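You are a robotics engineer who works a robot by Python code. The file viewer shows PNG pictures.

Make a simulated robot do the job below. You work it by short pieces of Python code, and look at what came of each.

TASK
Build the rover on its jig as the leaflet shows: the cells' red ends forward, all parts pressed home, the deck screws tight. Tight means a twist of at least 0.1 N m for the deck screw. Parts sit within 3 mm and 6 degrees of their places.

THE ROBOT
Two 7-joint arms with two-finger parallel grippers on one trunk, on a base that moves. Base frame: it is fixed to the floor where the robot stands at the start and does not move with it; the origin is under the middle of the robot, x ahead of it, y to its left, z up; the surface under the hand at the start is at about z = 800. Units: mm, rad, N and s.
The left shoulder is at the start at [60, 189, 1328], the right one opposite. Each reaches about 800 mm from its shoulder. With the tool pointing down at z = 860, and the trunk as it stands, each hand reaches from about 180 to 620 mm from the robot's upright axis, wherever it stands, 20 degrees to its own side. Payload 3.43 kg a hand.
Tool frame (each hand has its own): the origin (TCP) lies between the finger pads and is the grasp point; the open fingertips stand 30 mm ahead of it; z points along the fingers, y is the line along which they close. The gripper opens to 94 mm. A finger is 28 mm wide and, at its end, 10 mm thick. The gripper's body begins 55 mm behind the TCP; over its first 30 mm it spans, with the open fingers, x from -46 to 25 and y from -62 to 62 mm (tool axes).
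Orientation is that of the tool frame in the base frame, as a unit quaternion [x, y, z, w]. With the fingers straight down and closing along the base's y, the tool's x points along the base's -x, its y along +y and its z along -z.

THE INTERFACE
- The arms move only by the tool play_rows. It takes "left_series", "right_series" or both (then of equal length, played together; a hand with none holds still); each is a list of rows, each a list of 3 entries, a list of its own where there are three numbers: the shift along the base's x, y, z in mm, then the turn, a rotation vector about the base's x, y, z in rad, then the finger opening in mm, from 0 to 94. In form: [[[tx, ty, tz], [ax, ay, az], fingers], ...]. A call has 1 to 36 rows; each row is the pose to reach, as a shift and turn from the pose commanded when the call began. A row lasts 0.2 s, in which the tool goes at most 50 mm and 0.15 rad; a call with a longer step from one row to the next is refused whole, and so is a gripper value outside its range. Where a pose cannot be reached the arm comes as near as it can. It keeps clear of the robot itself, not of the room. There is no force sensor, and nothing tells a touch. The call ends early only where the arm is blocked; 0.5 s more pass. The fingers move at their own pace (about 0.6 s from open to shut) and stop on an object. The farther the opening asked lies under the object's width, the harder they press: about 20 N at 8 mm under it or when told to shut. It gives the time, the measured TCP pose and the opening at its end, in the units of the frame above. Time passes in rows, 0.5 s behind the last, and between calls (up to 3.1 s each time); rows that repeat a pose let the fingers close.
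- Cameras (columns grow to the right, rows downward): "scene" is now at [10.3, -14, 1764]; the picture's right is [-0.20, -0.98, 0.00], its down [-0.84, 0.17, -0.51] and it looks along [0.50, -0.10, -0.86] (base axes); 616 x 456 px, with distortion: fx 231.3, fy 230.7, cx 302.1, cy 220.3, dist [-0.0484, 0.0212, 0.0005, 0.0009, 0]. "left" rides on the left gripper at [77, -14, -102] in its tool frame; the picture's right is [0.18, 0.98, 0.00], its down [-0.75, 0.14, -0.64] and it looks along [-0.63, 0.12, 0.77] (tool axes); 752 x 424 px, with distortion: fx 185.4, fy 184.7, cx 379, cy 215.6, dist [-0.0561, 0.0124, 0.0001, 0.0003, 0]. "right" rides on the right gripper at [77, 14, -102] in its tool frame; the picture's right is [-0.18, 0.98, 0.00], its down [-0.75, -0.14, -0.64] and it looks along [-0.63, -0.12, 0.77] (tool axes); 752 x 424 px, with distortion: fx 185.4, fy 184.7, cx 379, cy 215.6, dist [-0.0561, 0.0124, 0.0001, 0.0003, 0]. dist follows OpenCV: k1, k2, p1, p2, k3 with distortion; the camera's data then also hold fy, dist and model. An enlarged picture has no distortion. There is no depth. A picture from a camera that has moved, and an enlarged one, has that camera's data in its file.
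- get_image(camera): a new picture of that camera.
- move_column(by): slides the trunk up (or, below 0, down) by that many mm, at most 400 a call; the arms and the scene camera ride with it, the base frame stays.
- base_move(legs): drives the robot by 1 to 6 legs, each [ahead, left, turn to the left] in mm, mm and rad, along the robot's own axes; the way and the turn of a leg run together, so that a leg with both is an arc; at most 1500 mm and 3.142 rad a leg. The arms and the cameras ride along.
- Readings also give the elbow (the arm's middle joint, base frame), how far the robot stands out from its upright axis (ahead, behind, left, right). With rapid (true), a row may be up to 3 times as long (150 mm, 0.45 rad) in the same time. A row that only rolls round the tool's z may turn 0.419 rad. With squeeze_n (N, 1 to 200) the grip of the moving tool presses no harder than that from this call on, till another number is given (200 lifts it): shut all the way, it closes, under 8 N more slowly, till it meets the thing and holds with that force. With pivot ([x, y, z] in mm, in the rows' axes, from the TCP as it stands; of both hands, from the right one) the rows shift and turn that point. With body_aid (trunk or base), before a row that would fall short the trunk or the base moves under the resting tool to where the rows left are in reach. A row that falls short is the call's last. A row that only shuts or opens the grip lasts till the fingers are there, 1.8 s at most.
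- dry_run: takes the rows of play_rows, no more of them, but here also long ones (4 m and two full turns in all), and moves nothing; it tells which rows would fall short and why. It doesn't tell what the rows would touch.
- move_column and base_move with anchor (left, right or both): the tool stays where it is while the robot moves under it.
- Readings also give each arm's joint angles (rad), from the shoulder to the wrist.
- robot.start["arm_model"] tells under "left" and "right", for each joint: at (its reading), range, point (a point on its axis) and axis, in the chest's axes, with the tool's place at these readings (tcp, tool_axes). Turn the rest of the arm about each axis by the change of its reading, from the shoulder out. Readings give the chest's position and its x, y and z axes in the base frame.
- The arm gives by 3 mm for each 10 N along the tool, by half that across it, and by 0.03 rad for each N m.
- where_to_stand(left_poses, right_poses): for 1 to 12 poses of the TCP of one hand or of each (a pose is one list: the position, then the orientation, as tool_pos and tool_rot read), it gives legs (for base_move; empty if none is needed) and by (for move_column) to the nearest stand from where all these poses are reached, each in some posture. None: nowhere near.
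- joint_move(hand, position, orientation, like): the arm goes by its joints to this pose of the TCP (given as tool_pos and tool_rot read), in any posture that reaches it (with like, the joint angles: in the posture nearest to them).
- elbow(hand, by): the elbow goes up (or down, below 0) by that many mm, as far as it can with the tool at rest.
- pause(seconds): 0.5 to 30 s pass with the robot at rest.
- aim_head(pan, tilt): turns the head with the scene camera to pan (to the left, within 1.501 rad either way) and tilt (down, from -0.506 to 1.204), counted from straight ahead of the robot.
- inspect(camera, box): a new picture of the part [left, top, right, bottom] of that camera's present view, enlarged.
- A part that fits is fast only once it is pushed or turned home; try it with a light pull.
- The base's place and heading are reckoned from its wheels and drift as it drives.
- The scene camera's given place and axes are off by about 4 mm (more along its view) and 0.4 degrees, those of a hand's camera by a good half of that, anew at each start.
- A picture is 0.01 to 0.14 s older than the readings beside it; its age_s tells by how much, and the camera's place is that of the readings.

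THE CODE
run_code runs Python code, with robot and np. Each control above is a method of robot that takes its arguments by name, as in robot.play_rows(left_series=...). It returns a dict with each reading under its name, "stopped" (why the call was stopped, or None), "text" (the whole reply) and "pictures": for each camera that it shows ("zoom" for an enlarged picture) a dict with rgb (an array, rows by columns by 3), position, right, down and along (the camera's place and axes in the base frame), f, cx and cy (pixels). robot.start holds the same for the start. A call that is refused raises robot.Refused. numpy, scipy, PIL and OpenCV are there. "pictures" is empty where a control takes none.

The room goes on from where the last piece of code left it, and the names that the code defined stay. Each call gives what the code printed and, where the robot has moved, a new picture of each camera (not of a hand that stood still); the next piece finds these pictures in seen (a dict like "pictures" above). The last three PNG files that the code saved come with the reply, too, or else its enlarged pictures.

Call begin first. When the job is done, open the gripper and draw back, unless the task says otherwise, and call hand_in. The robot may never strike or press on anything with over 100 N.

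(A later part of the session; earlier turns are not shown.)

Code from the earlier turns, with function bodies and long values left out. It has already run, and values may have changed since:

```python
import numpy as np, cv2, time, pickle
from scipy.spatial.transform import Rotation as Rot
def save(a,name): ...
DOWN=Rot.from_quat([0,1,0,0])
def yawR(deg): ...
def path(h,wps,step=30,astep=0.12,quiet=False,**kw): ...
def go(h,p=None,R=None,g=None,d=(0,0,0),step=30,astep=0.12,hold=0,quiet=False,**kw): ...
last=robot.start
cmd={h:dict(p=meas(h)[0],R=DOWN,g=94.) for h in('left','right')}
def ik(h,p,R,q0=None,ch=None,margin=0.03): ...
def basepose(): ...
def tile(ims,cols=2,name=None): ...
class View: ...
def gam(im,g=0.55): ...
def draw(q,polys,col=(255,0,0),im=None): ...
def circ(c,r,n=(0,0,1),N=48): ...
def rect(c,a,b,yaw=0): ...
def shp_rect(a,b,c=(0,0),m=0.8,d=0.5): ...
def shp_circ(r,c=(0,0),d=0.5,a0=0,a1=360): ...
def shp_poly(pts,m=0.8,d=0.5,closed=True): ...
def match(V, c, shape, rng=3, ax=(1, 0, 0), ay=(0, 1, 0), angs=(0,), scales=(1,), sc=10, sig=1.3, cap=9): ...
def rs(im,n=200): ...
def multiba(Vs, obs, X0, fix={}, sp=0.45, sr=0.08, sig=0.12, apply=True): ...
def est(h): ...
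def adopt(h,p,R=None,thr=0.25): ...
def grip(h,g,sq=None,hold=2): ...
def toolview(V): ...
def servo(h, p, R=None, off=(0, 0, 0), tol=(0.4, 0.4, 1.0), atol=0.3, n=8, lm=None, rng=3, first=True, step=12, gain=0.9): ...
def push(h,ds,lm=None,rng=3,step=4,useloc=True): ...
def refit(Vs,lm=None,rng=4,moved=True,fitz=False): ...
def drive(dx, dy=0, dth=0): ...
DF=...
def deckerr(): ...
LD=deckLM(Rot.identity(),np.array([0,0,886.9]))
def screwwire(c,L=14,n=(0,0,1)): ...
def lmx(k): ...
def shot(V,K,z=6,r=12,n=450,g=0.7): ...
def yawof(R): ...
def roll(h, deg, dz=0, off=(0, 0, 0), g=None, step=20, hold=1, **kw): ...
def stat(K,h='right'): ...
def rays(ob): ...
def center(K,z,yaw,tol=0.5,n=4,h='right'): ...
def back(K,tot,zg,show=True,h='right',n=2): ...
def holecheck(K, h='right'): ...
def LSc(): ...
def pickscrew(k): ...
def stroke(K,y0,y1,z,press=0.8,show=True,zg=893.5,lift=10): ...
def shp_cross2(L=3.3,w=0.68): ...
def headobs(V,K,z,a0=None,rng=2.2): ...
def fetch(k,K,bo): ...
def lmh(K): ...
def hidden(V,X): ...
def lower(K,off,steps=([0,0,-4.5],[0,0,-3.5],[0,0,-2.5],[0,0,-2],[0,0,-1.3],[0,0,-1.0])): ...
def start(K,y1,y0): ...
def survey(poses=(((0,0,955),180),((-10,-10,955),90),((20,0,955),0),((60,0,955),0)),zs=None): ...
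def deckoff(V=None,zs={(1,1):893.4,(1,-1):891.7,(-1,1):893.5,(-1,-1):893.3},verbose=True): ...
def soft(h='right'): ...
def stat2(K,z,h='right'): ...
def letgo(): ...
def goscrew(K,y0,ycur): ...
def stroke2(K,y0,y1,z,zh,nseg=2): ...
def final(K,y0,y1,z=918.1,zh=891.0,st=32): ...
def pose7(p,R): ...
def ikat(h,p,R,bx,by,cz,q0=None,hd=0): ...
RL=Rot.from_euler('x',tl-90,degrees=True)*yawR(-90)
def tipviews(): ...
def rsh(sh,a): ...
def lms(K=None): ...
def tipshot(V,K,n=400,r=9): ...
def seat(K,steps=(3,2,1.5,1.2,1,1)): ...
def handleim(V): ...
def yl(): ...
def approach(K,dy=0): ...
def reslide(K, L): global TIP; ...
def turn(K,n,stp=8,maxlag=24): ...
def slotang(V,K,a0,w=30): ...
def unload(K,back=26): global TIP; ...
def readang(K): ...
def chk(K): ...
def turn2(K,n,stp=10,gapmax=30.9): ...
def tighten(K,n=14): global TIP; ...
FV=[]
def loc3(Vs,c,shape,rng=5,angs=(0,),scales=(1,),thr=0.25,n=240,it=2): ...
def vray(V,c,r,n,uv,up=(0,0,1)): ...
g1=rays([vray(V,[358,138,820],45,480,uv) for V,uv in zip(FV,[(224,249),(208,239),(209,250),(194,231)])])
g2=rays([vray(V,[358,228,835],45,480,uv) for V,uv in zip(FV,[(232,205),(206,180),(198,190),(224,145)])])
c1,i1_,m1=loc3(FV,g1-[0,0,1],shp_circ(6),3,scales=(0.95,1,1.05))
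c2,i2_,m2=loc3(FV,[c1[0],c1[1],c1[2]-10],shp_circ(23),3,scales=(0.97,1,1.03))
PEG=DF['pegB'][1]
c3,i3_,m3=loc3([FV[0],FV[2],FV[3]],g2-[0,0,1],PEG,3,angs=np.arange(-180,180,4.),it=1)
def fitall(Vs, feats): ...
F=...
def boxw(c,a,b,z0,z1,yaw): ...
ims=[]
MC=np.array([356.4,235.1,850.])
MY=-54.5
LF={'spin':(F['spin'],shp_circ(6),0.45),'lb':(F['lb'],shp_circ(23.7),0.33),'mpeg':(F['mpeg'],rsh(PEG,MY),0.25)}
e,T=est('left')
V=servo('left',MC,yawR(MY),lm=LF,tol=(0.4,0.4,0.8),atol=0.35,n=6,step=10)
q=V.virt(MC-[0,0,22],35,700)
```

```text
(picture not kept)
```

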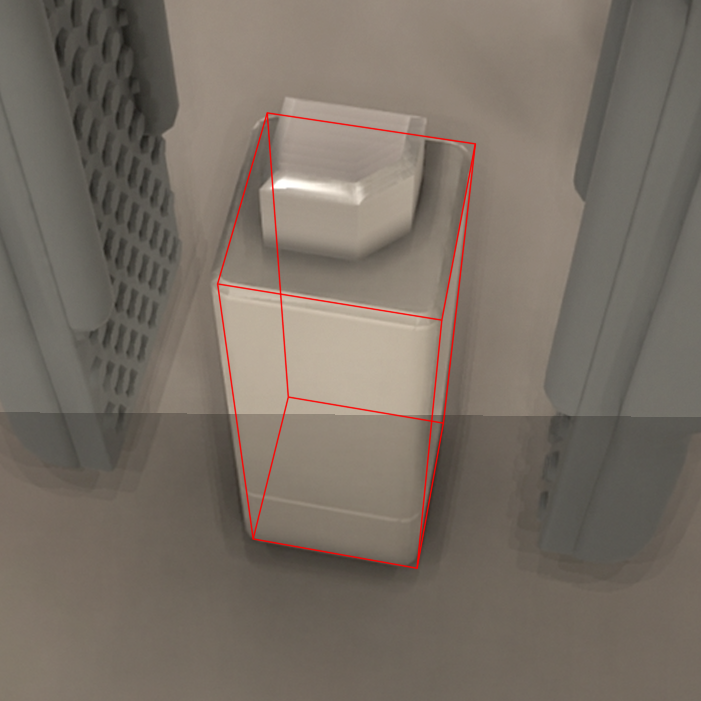

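```python
print(soft('left'))
go('left',d=[0,0,10],step=4,quiet=True,free=False); go('left',d=[-15,0,90],step=20,quiet=True,free=False)
VM=View('left'); VM.cover([VM.p+VM.R.apply([0,0,s]) for s in (-5,25,50)],6,80)
path('left',[dict(p=[300,380,1050],R=yawR(0)),dict(p=[270,440,1130]),dict(p=[200,455,1165]),dict(p=[95,460,1190])],free=False,step=25)
e,T=est('right'); adopt('right',e,T)
LB=np.array([359.0,146.0,816.1])
go('right',p=[300,60,960],R=DOWN,g=80,free=False)
RV=[]
for p,yw in [((345,135,905),0),((365,150,900),50)]:
    go('right',p=p,R=yawR(yw),free=False); V=View('right'); V.cover([LB+[dx,dy,0] for dx in (-15,15) for dy in (-15,15)],6,70); RV.append(V)
print(last['right_joint angles'])
F2=fitall(RV,dict(spin=(F['spin'],shp_circ(6),(0,),0.4),lb=(F['lb'],shp_circ(23.7),(0,),0.3)))
U=toolview(VM); q=U.virt([0,0,-22],35,600); q2=RV[0].virt(F2['lb']-[0,0,5],35,600)
tile([draw(q,boxw([0,0],19.6,19.6,-51,1,0),im=gam(q,0.8)),draw(q2,[circ(F2['lb'],23.7),circ(F2['lb']-[0,0,17],23.7)],im=gam(q2,0.6))],2,'a.png')
```

```text
(22.7, 21.9)
left meas [  91.87  458.73 1191.76] err [-3.13 -1.27  1.76] roterr(deg) [-0.33  0.15 -0.15] gap 21.4 stopped None t 2309.9
right meas [300.24  63.65 960.86] err [0.24 3.65 0.86] roterr(deg) [-0.12 -0.1  -0.26] gap 80.3 stopped None t 2312.9
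right meas [345.77 135.42 904.56] err [ 0.77  0.42 -0.44] roterr(deg) [-0.23  0.02 -0.26] gap 80.3 stopped None t 2314.3
right meas [366.52 150.56 899.76] err [ 1.52  0.56 -0.24] roterr(deg) [-0.15  0.07 -0.26] gap 80.3 stopped None t 2317.4
[-0.237, 1.054, 0.438, 0.929, -0.002, 0.724, -0.602]
spin [358.76 146.24 824.71] [(0.0, 0.67), (0.0, 0.63)]
lb [358.59 146.23 815.41] [(0.0, 0.41), (0.0, 0.42)]
res max 0.02220381523386266
at 2318 s; pictures: scene, right, left, n.png, a.png
```

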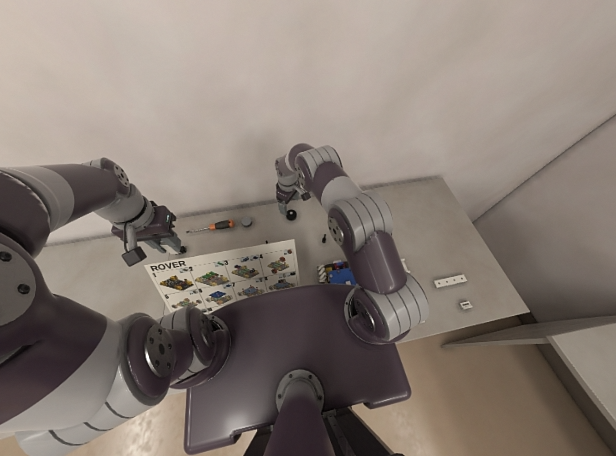

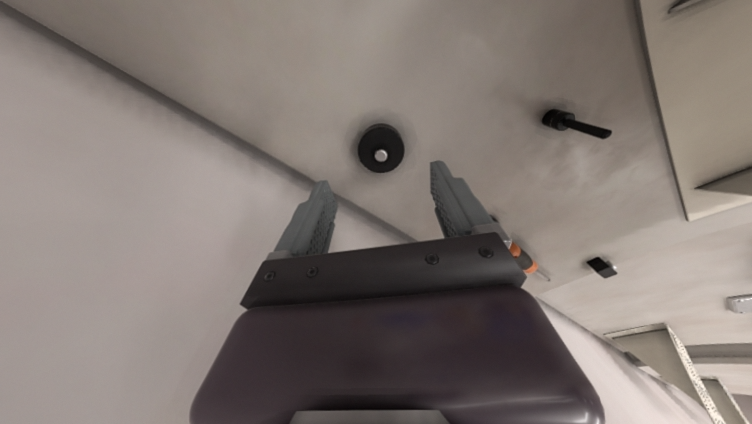

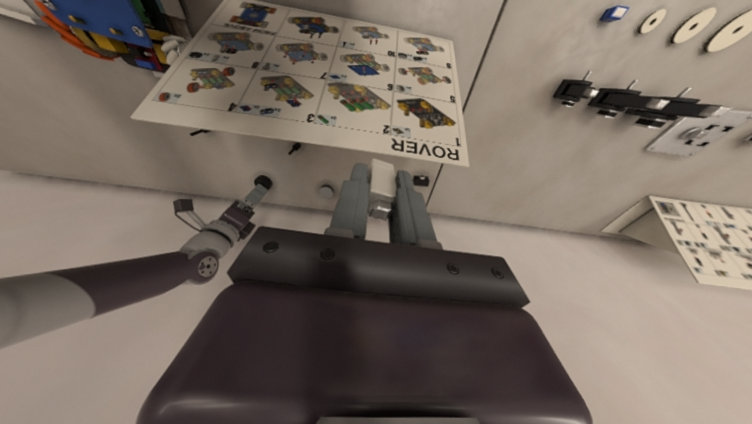

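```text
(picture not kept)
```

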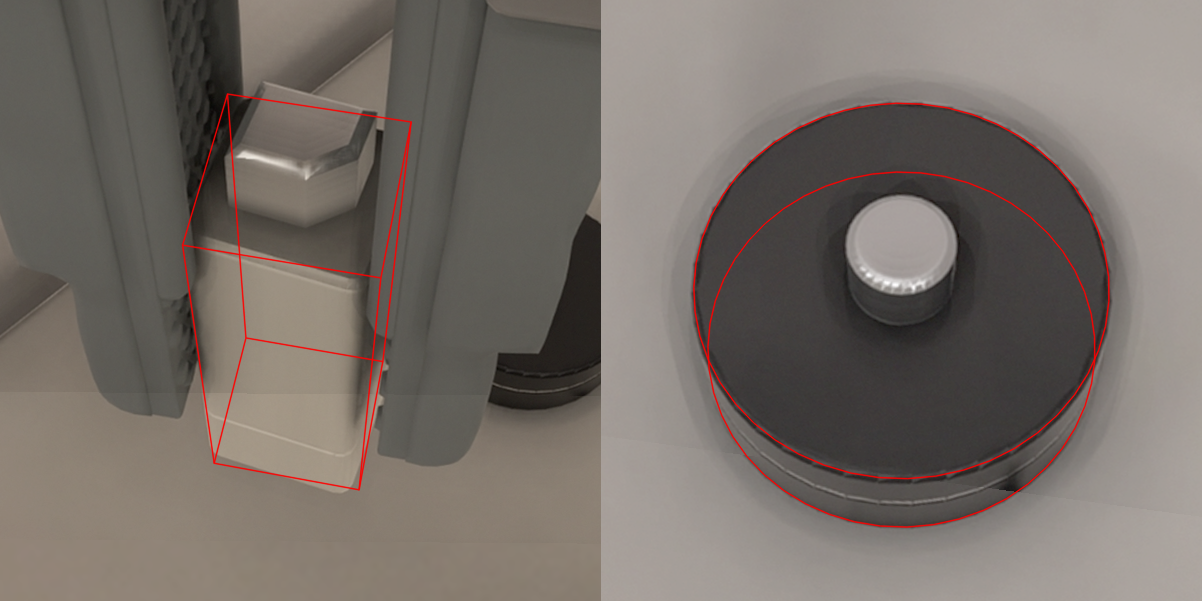

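```python
def mastview(h='left',yaw=0,c=(0,0)):
    V=View(h); V.cover([V.p+V.R.apply([0,0,s]) for s in (-5,25,50)],6,80); U=toolview(V); q=U.virt([0,0,-22],32,600)
    return V,U,draw(q,boxw(c,19.6,19.6,-51,1,yaw),im=gam(q,0.8))
V,U,im=mastview(); print(V.gap)
P,a,s_,sc,im2=match(U,[0,0,9],PEG,3,angs=np.arange(-25,10,1.)); print(P,a,sc)
P,a,s_,sc,im3=match(toolview(VM),[0,0,9],PEG,3,angs=np.arange(-25,10,1.)); print(P,a,sc)
tile([im,rs(im2,600)],2,'a.png')
```

```text
21.3
[-0.27  0.01  9.  ] -7.0 0.3798252046108246
[-0.26  0.02  9.  ] -7.0 0.35262396931648254
at 2318 s; pictures: scene, n.png, a.png
```

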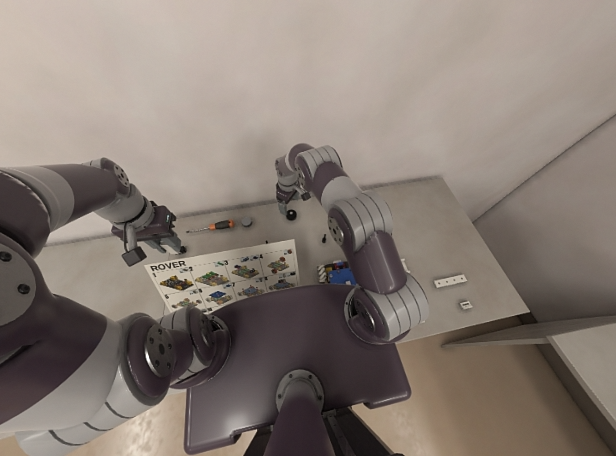

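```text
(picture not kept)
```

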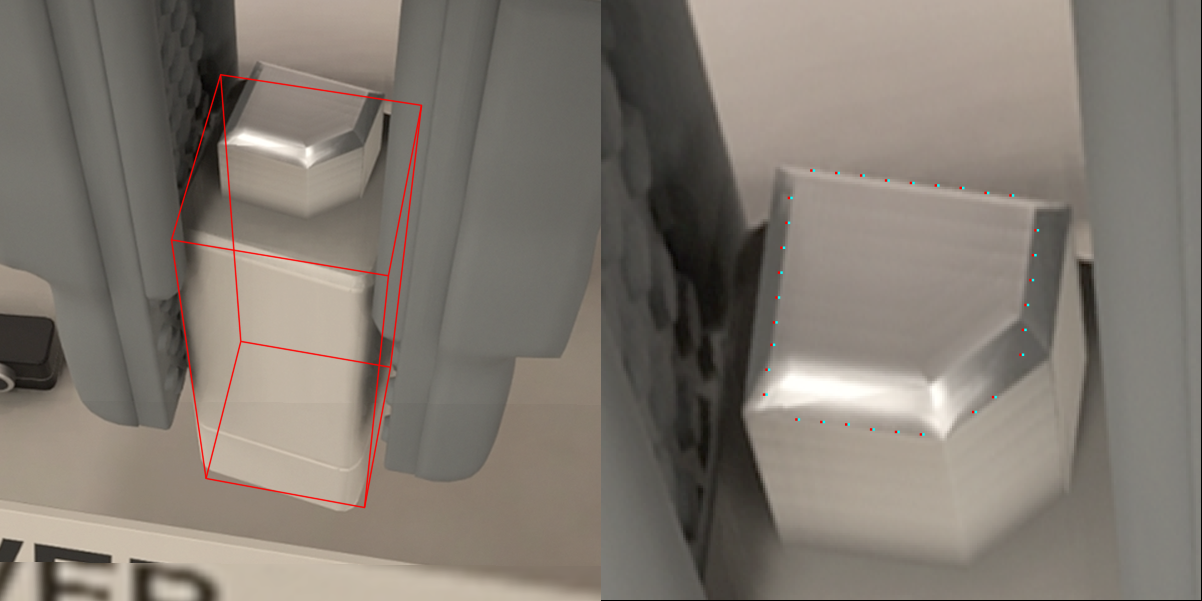

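```python
LF={'spin':(F2['spin'],shp_circ(6),0.45),'lb':(F2['lb'],shp_circ(23.7),0.33)}
LB=np.array([F2['lb'][0],F2['lb'][1],832.3])
go('right',p=LB+[0,0,40],R=DOWN,g=70,free=False,quiet=True)
V=servo('right',LB+[0,0,30],DOWN,lm=LF,tol=(0.8,0.8,1.5),atol=0.4,n=3)
V=servo('right',LB,DOWN,lm=LF,tol=(0.4,0.4,0.8),atol=0.3,n=6,step=10)
print(soft('right'))
go('right',d=[0,0,10],step=4,quiet=True,free=False); go('right',d=[-15,-10,90],step=20,quiet=True,free=False)
V=View('right'); V.cover([V.p+V.R.apply([x,y,20]) for x in (-10,15) for y in (-12,12)],6,70); U=toolview(V)
P,a,s_,sc,im=match(U,[0,0,F2['spin'][2]-LB[2]],shp_circ(6),2); print(P,sc)
P2,a,s_,sc,im2=match(U,[0,0,F2['lb'][2]-LB[2]],shp_circ(23.7),2); print(P2,sc)
q=U.virt([0,0,-22],35,600); save(draw(q,[circ(P2,23.7),circ(P2-[0,0,17],23.7)],im=gam(q,0.6)),'a.png')
```

```text
servo 0 err [ 0.28 -0.17  1.06] rot [ 0.09  0.03 -0.03] tcp [358.87 146.05 863.36] loc {'spin': 0.69, 'lb': 0.46} gap 70.2
servo 3 err [-0.06  0.31 -0.59] rot [ 0.05  0.1  -0.05] tcp [358.54 146.54 831.71] loc {'spin': 0.7, 'lb': 0.45} gap 70.2
(46.9, 46.8)
[ 1.41 -0.33 -7.59] 0.6259060502052307
[  1.28  -0.17 -16.89] 0.3727238178253174
at 2333 s; pictures: scene, right, n.png, a.png
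```

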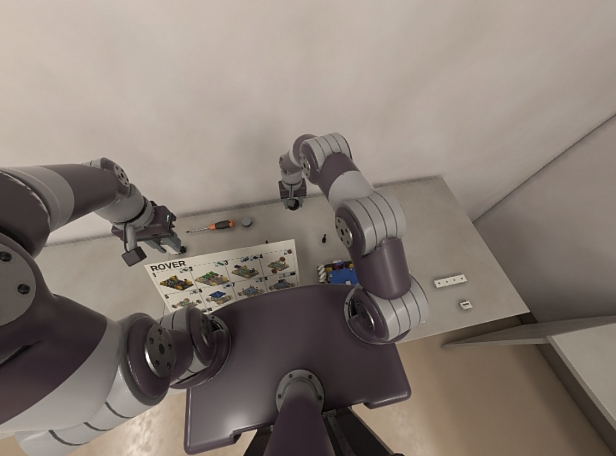

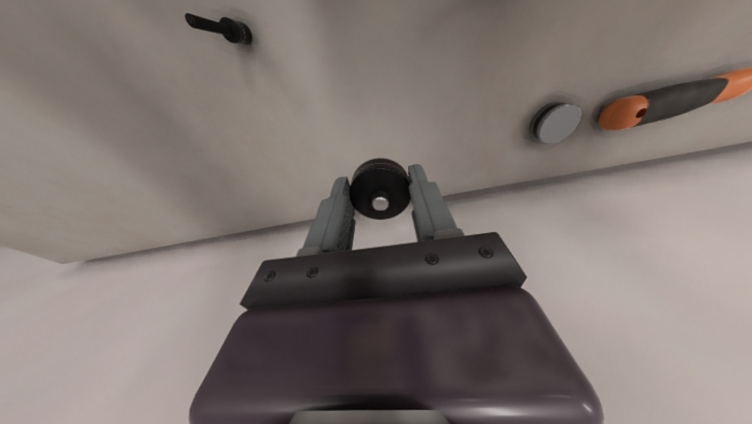

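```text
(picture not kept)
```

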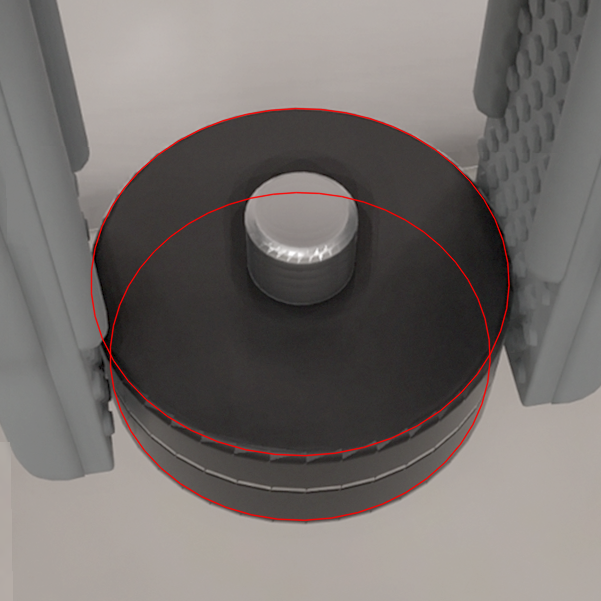

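```python
path('right',[dict(p=[290,40,1000]),dict(p=[170,-55,1060])],free=False)
drive(-208,-190,0)
RRv=Rot.from_euler('x',55,degrees=True)*DOWN; RLv=Rot.from_euler('x',-50,degrees=True)*DOWN
bx,by=basepose()[0]
for cz in (1220,1300):
    print(ikat('right',[-15,-90,1040],RRv,bx,by,cz,q0=[0.2,0.5,0,2.2,0.8,0.8,-1])[:3],ikat('left',[-15,20,1000],Rot.from_euler('x',-50,degrees=True)*yawR(-90),bx,by,cz,q0=[-0.47,0.27,0.7,1.65,1.42,0.7,-2.36])[:3])
```

```text
right meas [ 169.93  -56.82 1060.76] err [-0.07 -1.82  0.76] roterr(deg) [-0.29 -0.2  -0.1 ] gap 46.8 stopped None t 2335.6
drive None (array([-393.77,   16.6 ]), np.float64(0.038225686899832106)) [-113.86  275.72 1192.16] [ -31.83 -239.28 1059.86]
(array([ 0.24,  0.87, -0.21,  2.33,  1.24,  0.93, -1.4 ]), np.float64(4.1), np.float64(0.076)) (array([-0.1 ,  0.36,  0.91,  1.61,  1.45,  0.88, -2.8 ]), np.float64(0.0), np.float64(0.0))
(array([ 0.26,  1.15, -0.21,  2.21,  1.32,  0.93, -1.57]), np.float64(1.2), np.float64(0.031)) (array([-0.1 ,  0.6 ,  0.99,  1.41,  1.55,  0.87, -2.95]), np.float64(0.0), np.float64(0.0))
at 2338 s; pictures: scene, right, left
```

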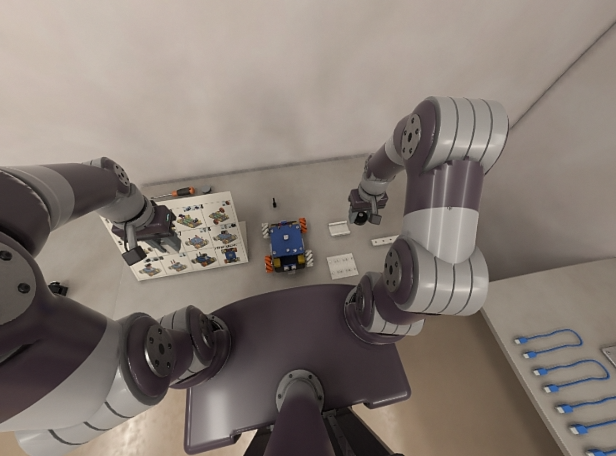

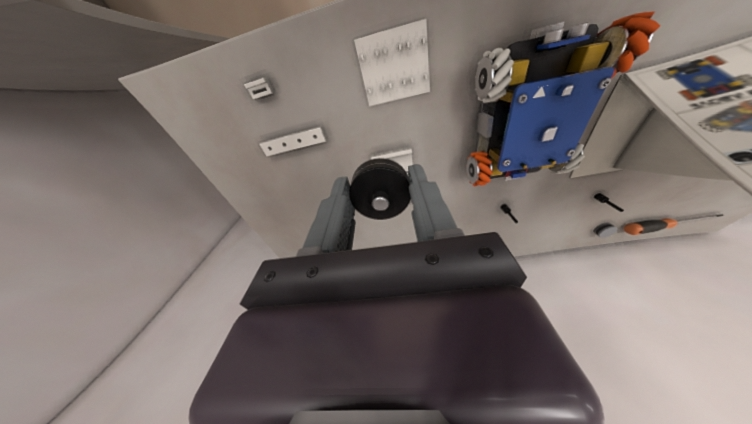

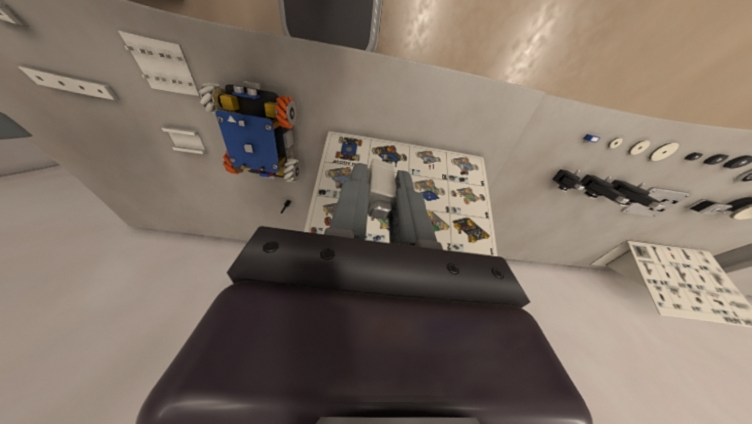

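```python
RRv=Rot.from_euler('x',48,degrees=True)*DOWN; PRv=np.array([15,-105,1000.]); PLv=np.array([-70,-5,985.])
print(ik('right',PRv,RRv),ik('left',PLv,RL,q0=[-0.47,0.27,0.7,1.65,1.42,0.7,-2.36]))
go('right',p=[0,-170,1020],R=Rot.from_euler('x',25,degrees=True)*DOWN,free=False,quiet=True,astep=0.1)
go('right',p=PRv,R=RRv,free=False,astep=0.1)
path('left',[dict(p=[-80,180,1130],R=yawR(-70)),dict(p=[-70,80,1050],R=Rot.from_euler('x',-25,degrees=True)*yawR(-90)),dict(p=PLv,R=RL)],free=False,step=25,astep=0.1)
VR=View('right'); VL=View('left')
cb=VR.p+VR.R.apply([-0.9,0,33.5]); VL.cover([cb+VR.R.apply([x,y,0]) for x in (-12,12) for y in (-12,12)],6,60)
cm=VL.p+VL.R.apply([0,0,51]); VR.cover([cm],6,80)
i1=VL.plane(cb,VR.R.apply([0,1,0]),VR.R.apply([-1,0,0]),30,30,11,0)
i2=VR.plane(cm,VL.R.apply([0,1,0]),VL.R.apply([-1,0,0]),15,15,22,0)
tile([gam(i1,0.45),gam(i2,0.7)],2,'a.png')
```

```text
(array([ 0.29,  0.61,  0.56,  1.72,  1.11,  0.93, -1.26]), np.float64(0.0006066420748059597), np.float64(1.9199150024243053e-05)) (array([-0.25,  0.27,  1.1 ,  1.64,  1.67,  0.85, -2.97]), np.float64(0.00036691732622238013), np.float64(3.995290083115915e-06))
right meas [  12.25 -103.88 1000.26] err [-2.75  1.12  0.26] roterr(deg) [ 0.02 -0.08 -0.03] gap 46.8 stopped None t 2341.8
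left meas [-71.19  -4.86 984.46] err [-1.19  0.14 -0.54] roterr(deg) [ 0.17 -0.13 -0.22] gap 21.3 stopped None t 2347.2
at 2348 s; pictures: scene, right, left, n.png, a.png
```

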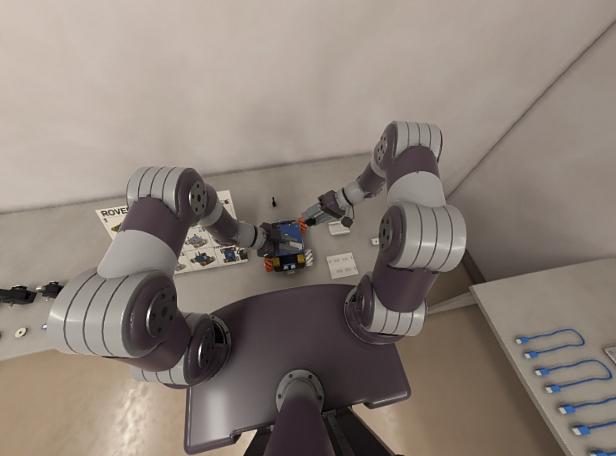

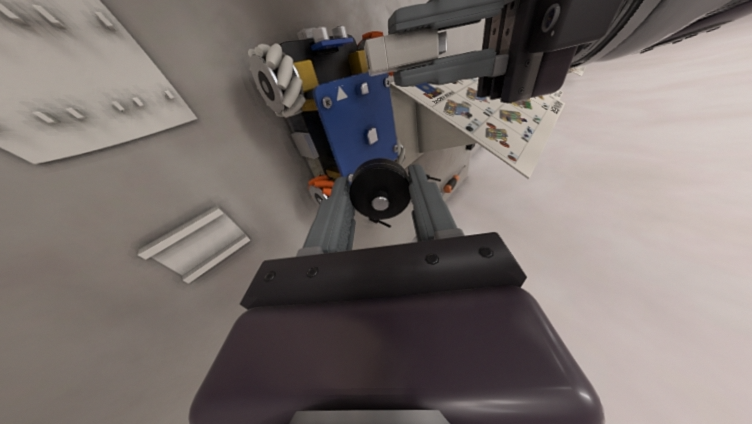

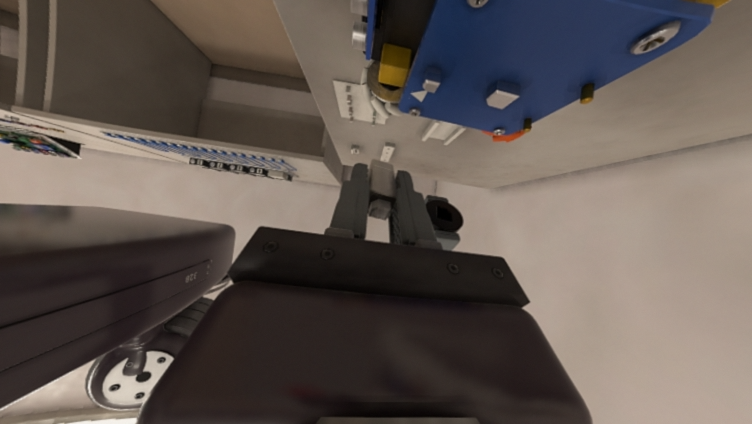

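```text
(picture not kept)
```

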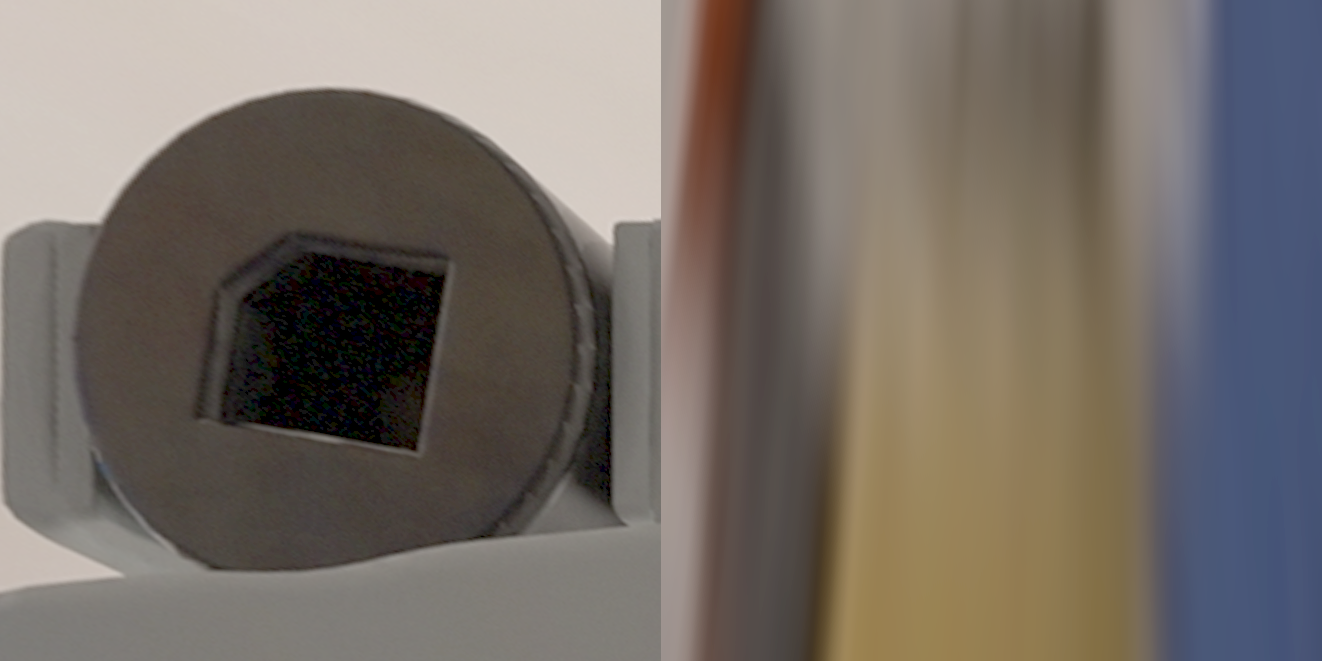

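```python
def keypoly(a,b,k): return [(a/2,b/2),(a/2,-b/2),(-a/2+k,-b/2),(-a/2,-b/2+k),(-a/2,b/2)]
def under(V,Vh,c,shape,angs,rng=2,**kw):
    # match a shape on the underside of a part held by the hand of Vh; axes as in the DOWN tool view
    ax=Vh.R.apply([-1,0,0]); ay=Vh.R.apply([0,1,0]); P,a,s_,sc,im=match(V,Vh.p+Vh.R.apply(c),shape,rng,ax=ax,ay=ay,angs=angs,**kw)
    return Vh.R.inv().apply(P-Vh.p),a,s_,sc,im
P,a,s_,sc,im=under(VL,VR,[-0.9,0,33.5],shp_poly(keypoly(20.2,17.8,6.3)),np.arange(96,103,0.25),cap=3); print(P,a,sc)
P2,a2,s_,sc,im2=under(VL,VR,[-0.9,0,33.5],shp_circ(23.3),(0,),cap=6,scales=(0.98,1,1.02)); print(P2,s_,sc)
LBA=a
go('left',p=[-10,40,1110],free=False)
VR2=View('right'); VL2=View('left'); cm=VL2.p+VL2.R.apply([0,0,51]); VR2.cover([cm],6,80)
i2=VR2.plane(cm,VL2.R.apply([0,1,0]),VL2.R.apply([-1,0,0]),15,15,22,0)
tile([rs(gam(im,0.6),660),gam(i2,0.7)],2,'a.png')
```

```text
[ 0.16 -0.43 33.5 ] 99.5 0.43418678641319275
[ 0.72  0.3  33.5 ] 1.02 0.43565085530281067
left meas [ -10.59   38.94 1109.36] err [-0.59 -1.06 -0.64] roterr(deg) [-0.07  0.   -0.19] gap 21.3 stopped None t 2350.2
at 2351 s; pictures: scene, left, n.png, a.png
```

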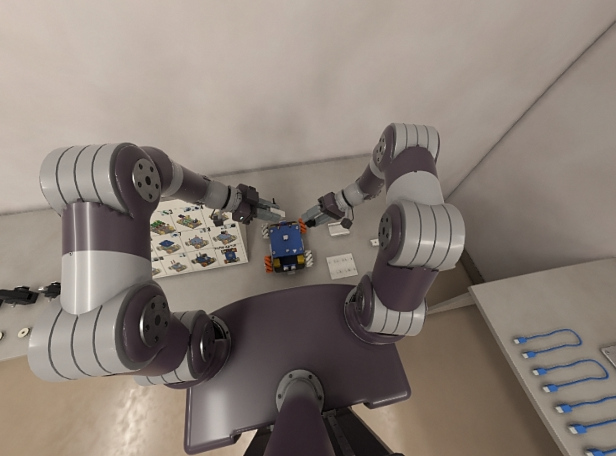

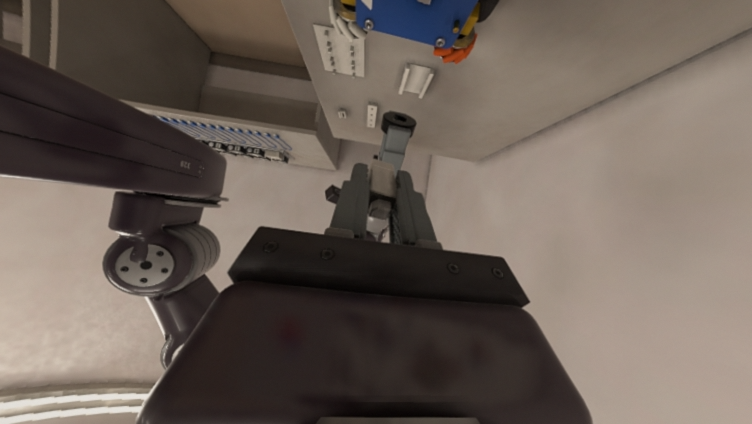

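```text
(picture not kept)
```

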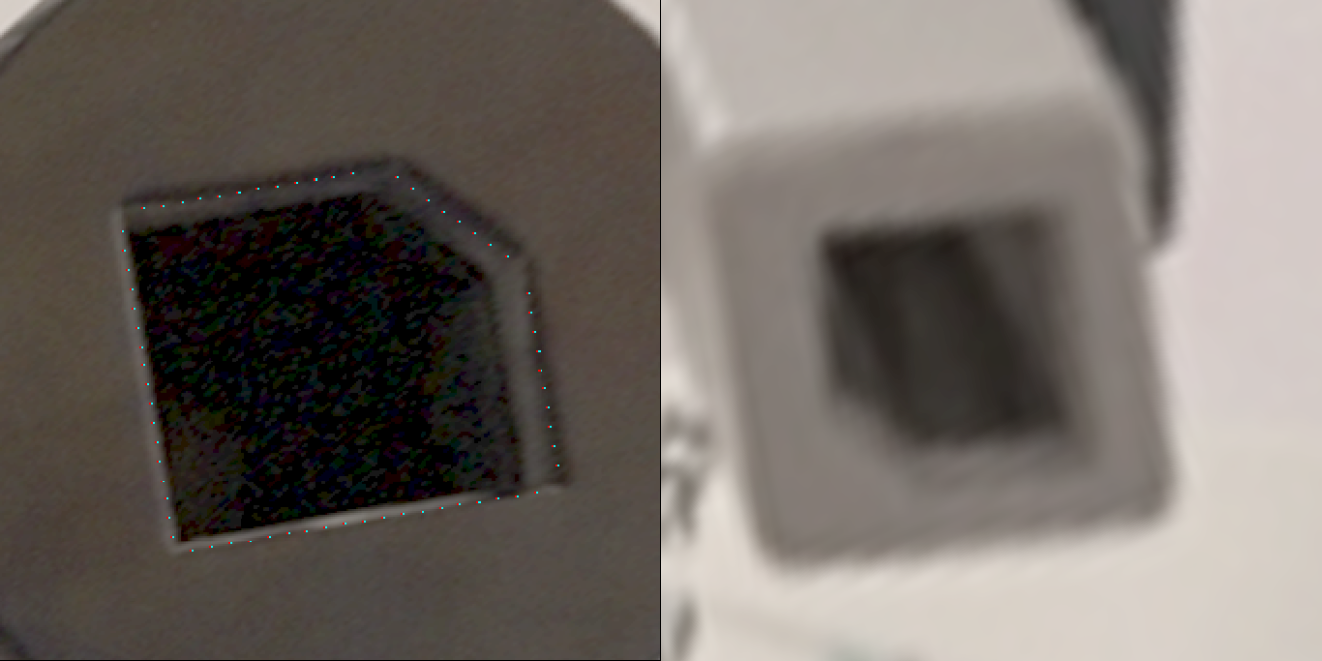

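```python
path('left',[dict(p=[-60,130,1130],R=Rot.from_euler('x',-20,degrees=True)*yawR(-80)),dict(p=[-90,290,1140],R=yawR(-20))],free=False,step=25,astep=0.1)
go('right',p=[10,-100,1000],R=DOWN,free=False,astep=0.1)
Vs=[]
for p,yw in [((30,-14,950),0),((83,-14,950),0),((20,-77,950),-90)]:
    go('right',p=p,R=yawR(yw),free=False); V=View('right'); V.cover([v[0] for v in lms().values()],6,80); Vs.append(V)
refit(Vs,lm=lms(),rng=12)
print([V.o for V in Vs])
ims=[]
for V,k,r in [(Vs[0],'pegB',9),(Vs[1],'pegA',13),(Vs[2],'pegA',13)]:
    c=LD[k][0]; ims.append(gam(V.plane(c,[0,-1,0],[1,0,0],r,r,300/r,1),0.8))
tile(ims,3,'a.png'); print(LD['pegA'][0],LD['pegB'][0])
```

```text
left meas [ -91.17  289.87 1141.46] err [-1.17 -0.13  1.46] roterr(deg) [ 0.14  0.08 -0.11] gap 21.3 stopped None t 2355.1
right meas [  7.71 -99.44 999.36] err [-2.29  0.56 -0.64] roterr(deg) [ 0.01  0.11 -0.03] gap 46.8 stopped None t 2357.9
right meas [ 29.28 -15.71 949.16] err [-0.72 -1.71 -0.84] roterr(deg) [ 0.    0.   -0.03] gap 46.8 stopped None t 2359.2
right meas [ 81.97 -15.5  951.96] err [-1.03 -1.5   1.96] roterr(deg) [ 0.01  0.11 -0.03] gap 46.8 stopped None t 2360.5
right meas [ 18.43 -78.18 950.96] err [-1.57 -1.18  0.96] roterr(deg) [-0.06  0.25 -0.06] gap 46.8 stopped None t 2364.2
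refit yaw 0.42 t [ 0.03  0.07 -0.  ] res [0.04 0.32 0.07 3.57 0.03 0.18 0.07 0.06 0.11 0.21 0.2  0.27 0.01 0.05 0.02 0.05 0.1  0.34 0.11] [['tri', 'pegA', 'pegB', 'aR', 'S-11', 'S-1-1', 'S11'], ['pegA', 'aL', 'aR', 'S1-1', 'S11'], ['tri', 'pegA', 'pegB', 'aL', 'aR', 'S1-1', 'S-1-1']]
[array([ -49.32,   -1.65, 1051.51]), array([   3.79,   -1.64, 1053.71]), array([  32.43,    0.27, 1053.36])]
[  6.22  -0.13 894.85] [-47.6   -0.16 897.84]
at 2365 s; pictures: scene, right, left, n.png, a.png
```

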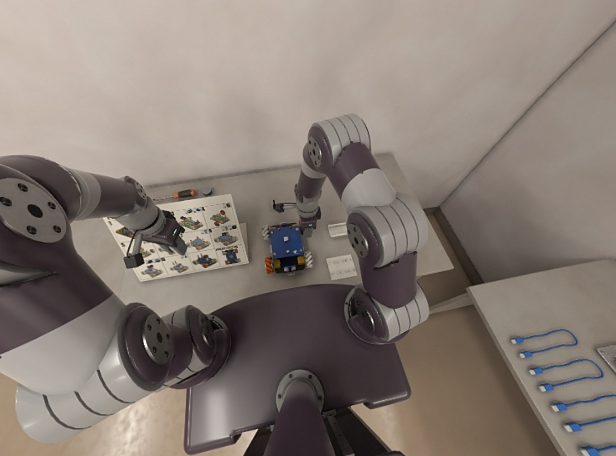

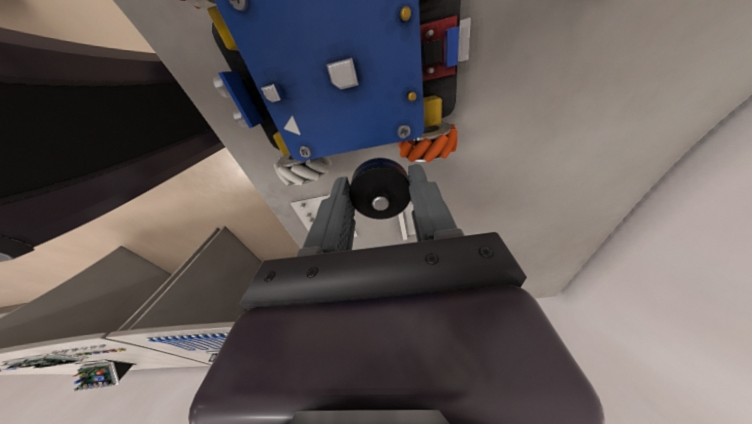

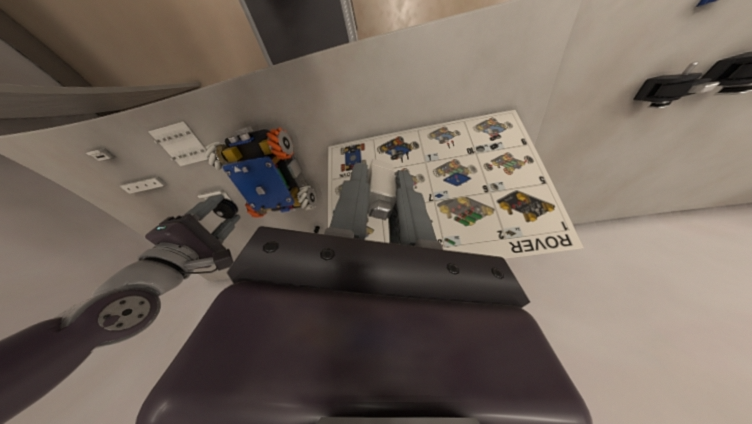

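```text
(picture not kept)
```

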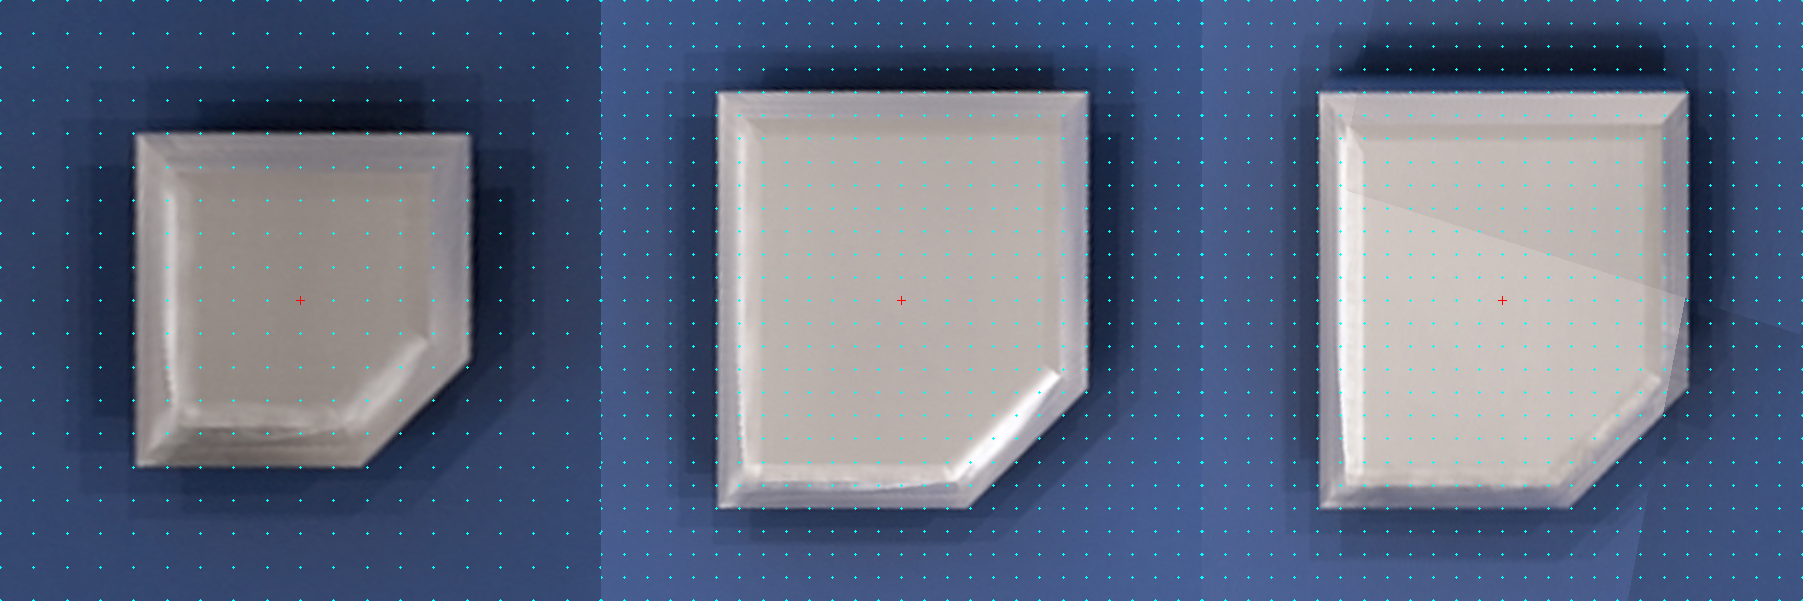

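```python
def lbpose(V):
    V.cover([V.p+V.R.apply([x,y,20]) for x in (-10,15) for y in (-12,12)],6,70); U=toolview(V)
    P,a,s1,sc,im=match(U,[0,0,-7.0],shp_circ(6),2.5); P2,a,s2,sc2,im2=match(U,[0,0,-16.3],shp_circ(23.7),2.5,scales=(0.99,0.995,1,1.005,1.01))
    P3,a,s3,sc3,im3=match(U,[0,0,-33.0],shp_circ(23.7,a0=130,a1=230),2.5)
    print('spindle',P,round(sc,2),'top',P2,s2,round(sc2,2),'bottom',P3,round(sc3,2)); return P,P2,P3
PA=np.array([6.22,-0.22,896.]); PB=np.array([-47.6,-0.25,899.])
V=View('right'); P,P2,P3=lbpose(V)
offL=np.array([-P2[0],P2[1],33.3])
LM8=lms(); LM8.pop('pegA')
e,T=est('right'); adopt('right',e,T)
go('right',p=PA+[0,0,50],R=yawR(-LBA),free=False,quiet=True)
V=servo('right',PA+[0,0,2.5],yawR(-LBA),off=offL,lm=LM8,tol=(0.35,0.35,1),atol=0.35)
lbpose(V); q=V.virt(PA+[0,0,8],40,700); save(gam(q,0.7),'a.png'); print(last['right_joint angles'])
```

```text
spindle [ 0.7  -0.25 -7.  ] 0.65 top [  0.1   -0.13 -16.3 ] 1.01 0.44 bottom [  0.22  -0.17 -33.  ] 0.67
servo 1 err [-0.29 -0.05 -0.93] rot [-0.22  0.    0.06] tcp [  6.08  -0.06 930.87] loc {'aL': 0.59, 'aR': 0.3, 'S-11': 0.53, 'S11': 0.53} gap 46.8
spindle [ 0.69 -0.24 -7.  ] 0.72 top [  0.04  -0.11 -16.3 ] 1.01 0.45 bottom [  0.21   0.19 -33.  ] 0.38
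[-0.438, 0.679, 0.559, 1.62, -0.014, 0.283, 2.22]
at 2369 s; pictures: scene, right, n.png, a.png
```

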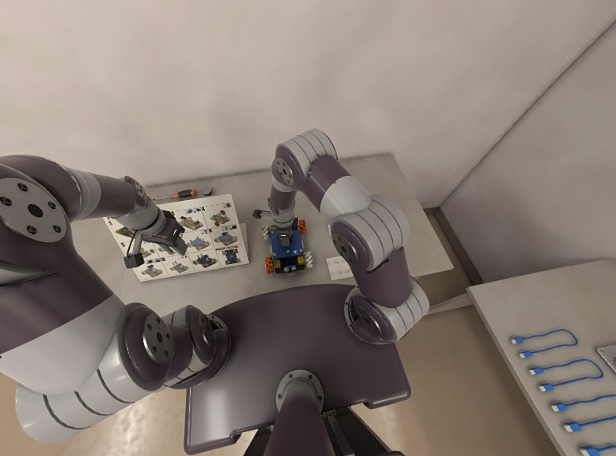

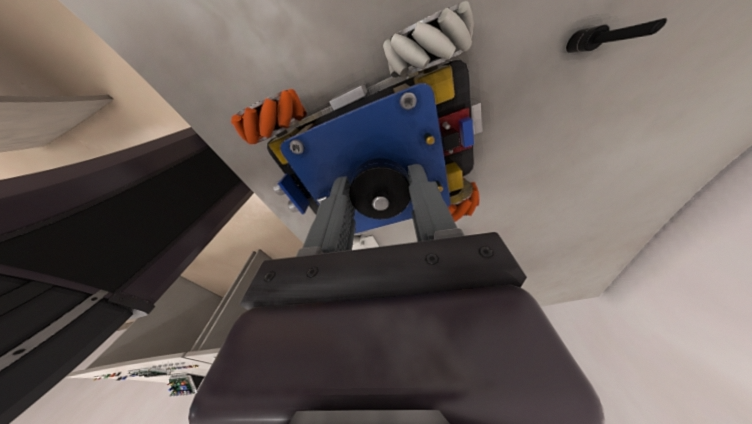

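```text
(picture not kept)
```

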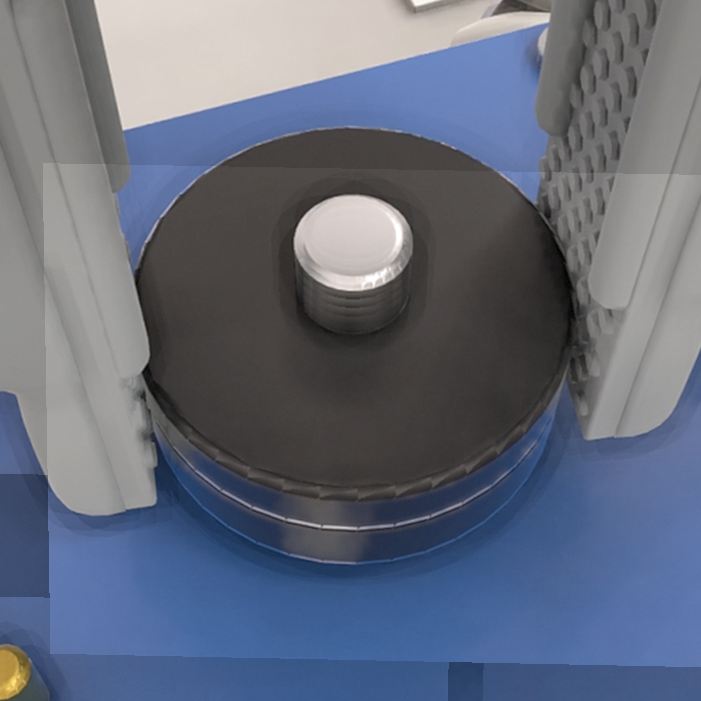

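```python
def pressin(h,steps,lm,maxlag=4.5,zend=None):
    for d in steps:
        V=push(h,[[0,0,-d]],lm=lm)
        lag=V.p[2]-cmd[h]['p'][2]
        if lag>maxlag: break
    return V
V=pressin('right',(3,2.5,2,2,2,1.5,1.5,1.5),LM8)
lbpose(V); save(gam(V.virt(PA+[0,0,0],40,700),0.7),'a.png')
```

```text
cmd [  6.08  -0.06 927.87] at [  7.03  -0.17 929.32] lag 1.4 side [ 0.96 -0.1  -0.  ] rot [ 0.05 -0.1   0.05] gap 46.8
  cmd [  6.08  -0.06 925.37] at [  6.57   0.24 926.7 ] lag 1.3 side [ 0.49  0.3  -0.  ] rot [0.07 0.01 0.03] gap 46.8
  cmd [  6.08  -0.06 923.37] at [  6.66  -0.43 924.46] lag 1.1 side [ 0.59 -0.37 -0.  ] rot [-0.07  0.12 -0.01] gap 46.8
  cmd [  6.08  -0.06 921.37] at [  6.44  -0.62 922.45] lag 1.1 side [ 0.37 -0.56 -0.  ] rot [ 0.02 -0.09  0.03] gap 46.8
  cmd [  6.08  -0.06 919.37] at [  6.25  -0.09 921.47] lag 2.1 side [ 0.18 -0.02 -0.  ] rot [ 0.05 -0.13  0.06] gap 46.8
  cmd [  6.08  -0.06 917.87] at [  6.34  -0.45 919.78] lag 1.9 side [ 0.27 -0.39 -0.  ] rot [ 0.12  0.18 -0.  ] gap 46.8
  cmd [  6.08  -0.06 916.37] at [  6.34  -0.44 919.78] lag 3.4 side [ 0.27 -0.37 -0.  ] rot [ 0.1   0.18 -0.  ] gap 46.8
  cmd [  6.08  -0.06 914.87] at [  6.34  -0.43 919.78] lag 4.9 side [ 0.26 -0.37 -0.  ] rot [ 0.09  0.16 -0.  ] gap 46.8
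spindle [ 0.73 -0.23 -7.  ] 0.73 top [  0.04  -0.12 -16.3 ] 1.01 0.44 bottom [  0.4  -0.2 -33. ] 0.32
at 2378 s; pictures: scene, right, n.png, a.png
```

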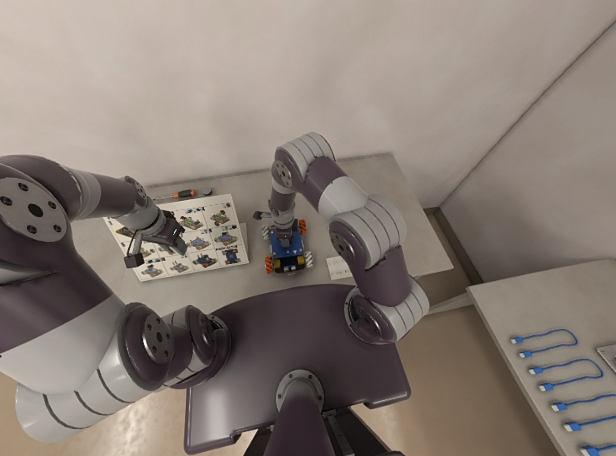

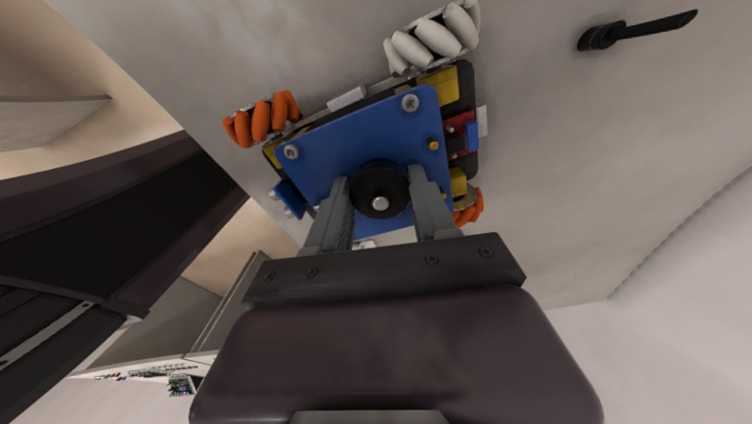

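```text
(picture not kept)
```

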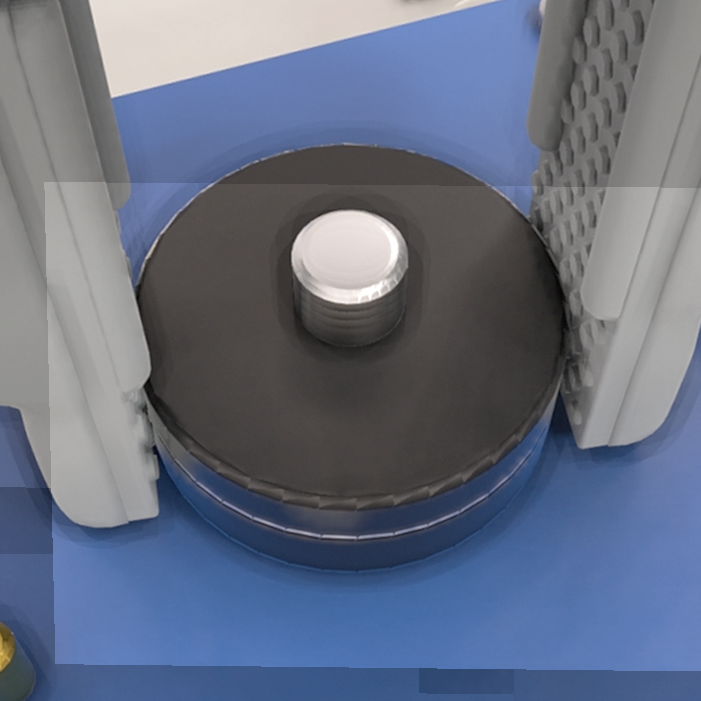

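```python
go('right',d=[0.2,-0.3,4.0],quiet=True,free=False,check=False,step=2); grip('right',57)
go('right',d=[0,0,40],quiet=True,free=False,step=15)
Vs=[]
for p,yw in [((6,-10,960),-99),((30,0,960),0),((10,-20,960),80)]:
    go('right',p=p,R=yawR(yw),g=90,free=False,quiet=True); V=View('right'); V.cover([v[0] for v in LM8.values()]+[[6+dx,dy,905] for dx in (-15,15) for dy in (-15,15)],6,80); Vs.append(V)
refit(Vs,lm=LM8,rng=4)
c1,_,m1=loc3(Vs,[6.2,-0.2,913],shp_circ(6),2); c2,_,m2=loc3(Vs,[6.2,-0.2,903.5],shp_circ(23.9),2)
SPIN=c1.copy(); tile(m1+m2,6,'a.png')
go('right',p=[-20,-230,1060],R=DOWN,free=False)
```

```text
right gap 56.9
refit yaw -0.06 t [-0.64 -0.11 -0.  ] res [0.07 0.11 0.19 0.21 0.15 0.09 0.06 0.2  0.02 0.09 0.25 0.26 0.17 0.1  0.1  0.18 0.15 0.16 0.2  0.23 0.05 0.31] [['tri', 'pegB', 'aL', 'aR', 'S1-1', 'S-11', 'S-1-1', 'S11'], ['tri', 'pegB', 'aL', 'aR', 'S1-1', 'S-11', 'S-1-1', 'S11'], ['tri', 'aL', 'aR', 'S1-1', 'S-1-1', 'S11']]
[  6.24  -0.27 914.14] [(0.0, 1.0, 0.67), (0.0, 1.0, 0.72), (0.0, 1.0, 0.71)] [0.03, 0.04, 0.04]
[  6.26  -0.21 903.92] [(0.0, 1.0, 0.45), (0.0, 1.0, 0.45), (0.0, 1.0, 0.39)] [0.02, 0.02, 0.01]
right meas [ -18.84 -229.68 1061.86] err [1.16 0.32 1.86] roterr(deg) [ 0.26  0.32 -0.51] gap 89.6 stopped None t 2391.8
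at 2392 s; pictures: scene, right, n.png, a.png
```

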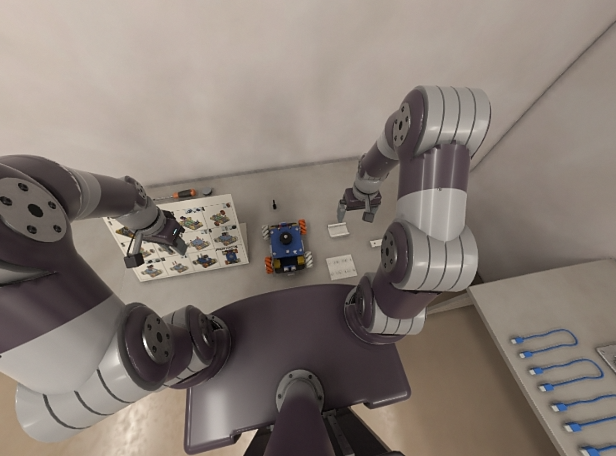

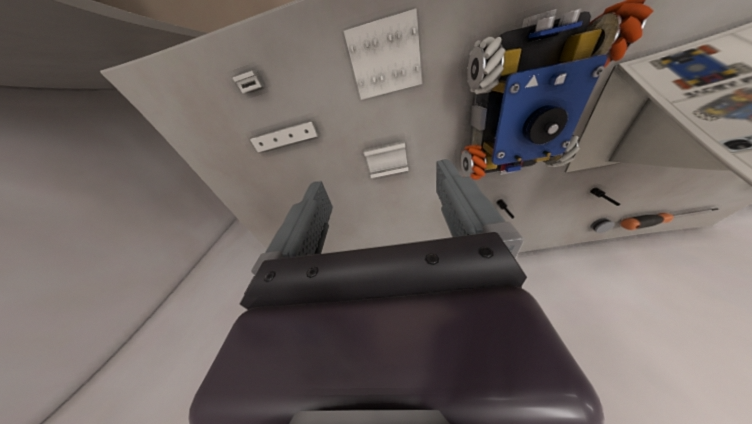

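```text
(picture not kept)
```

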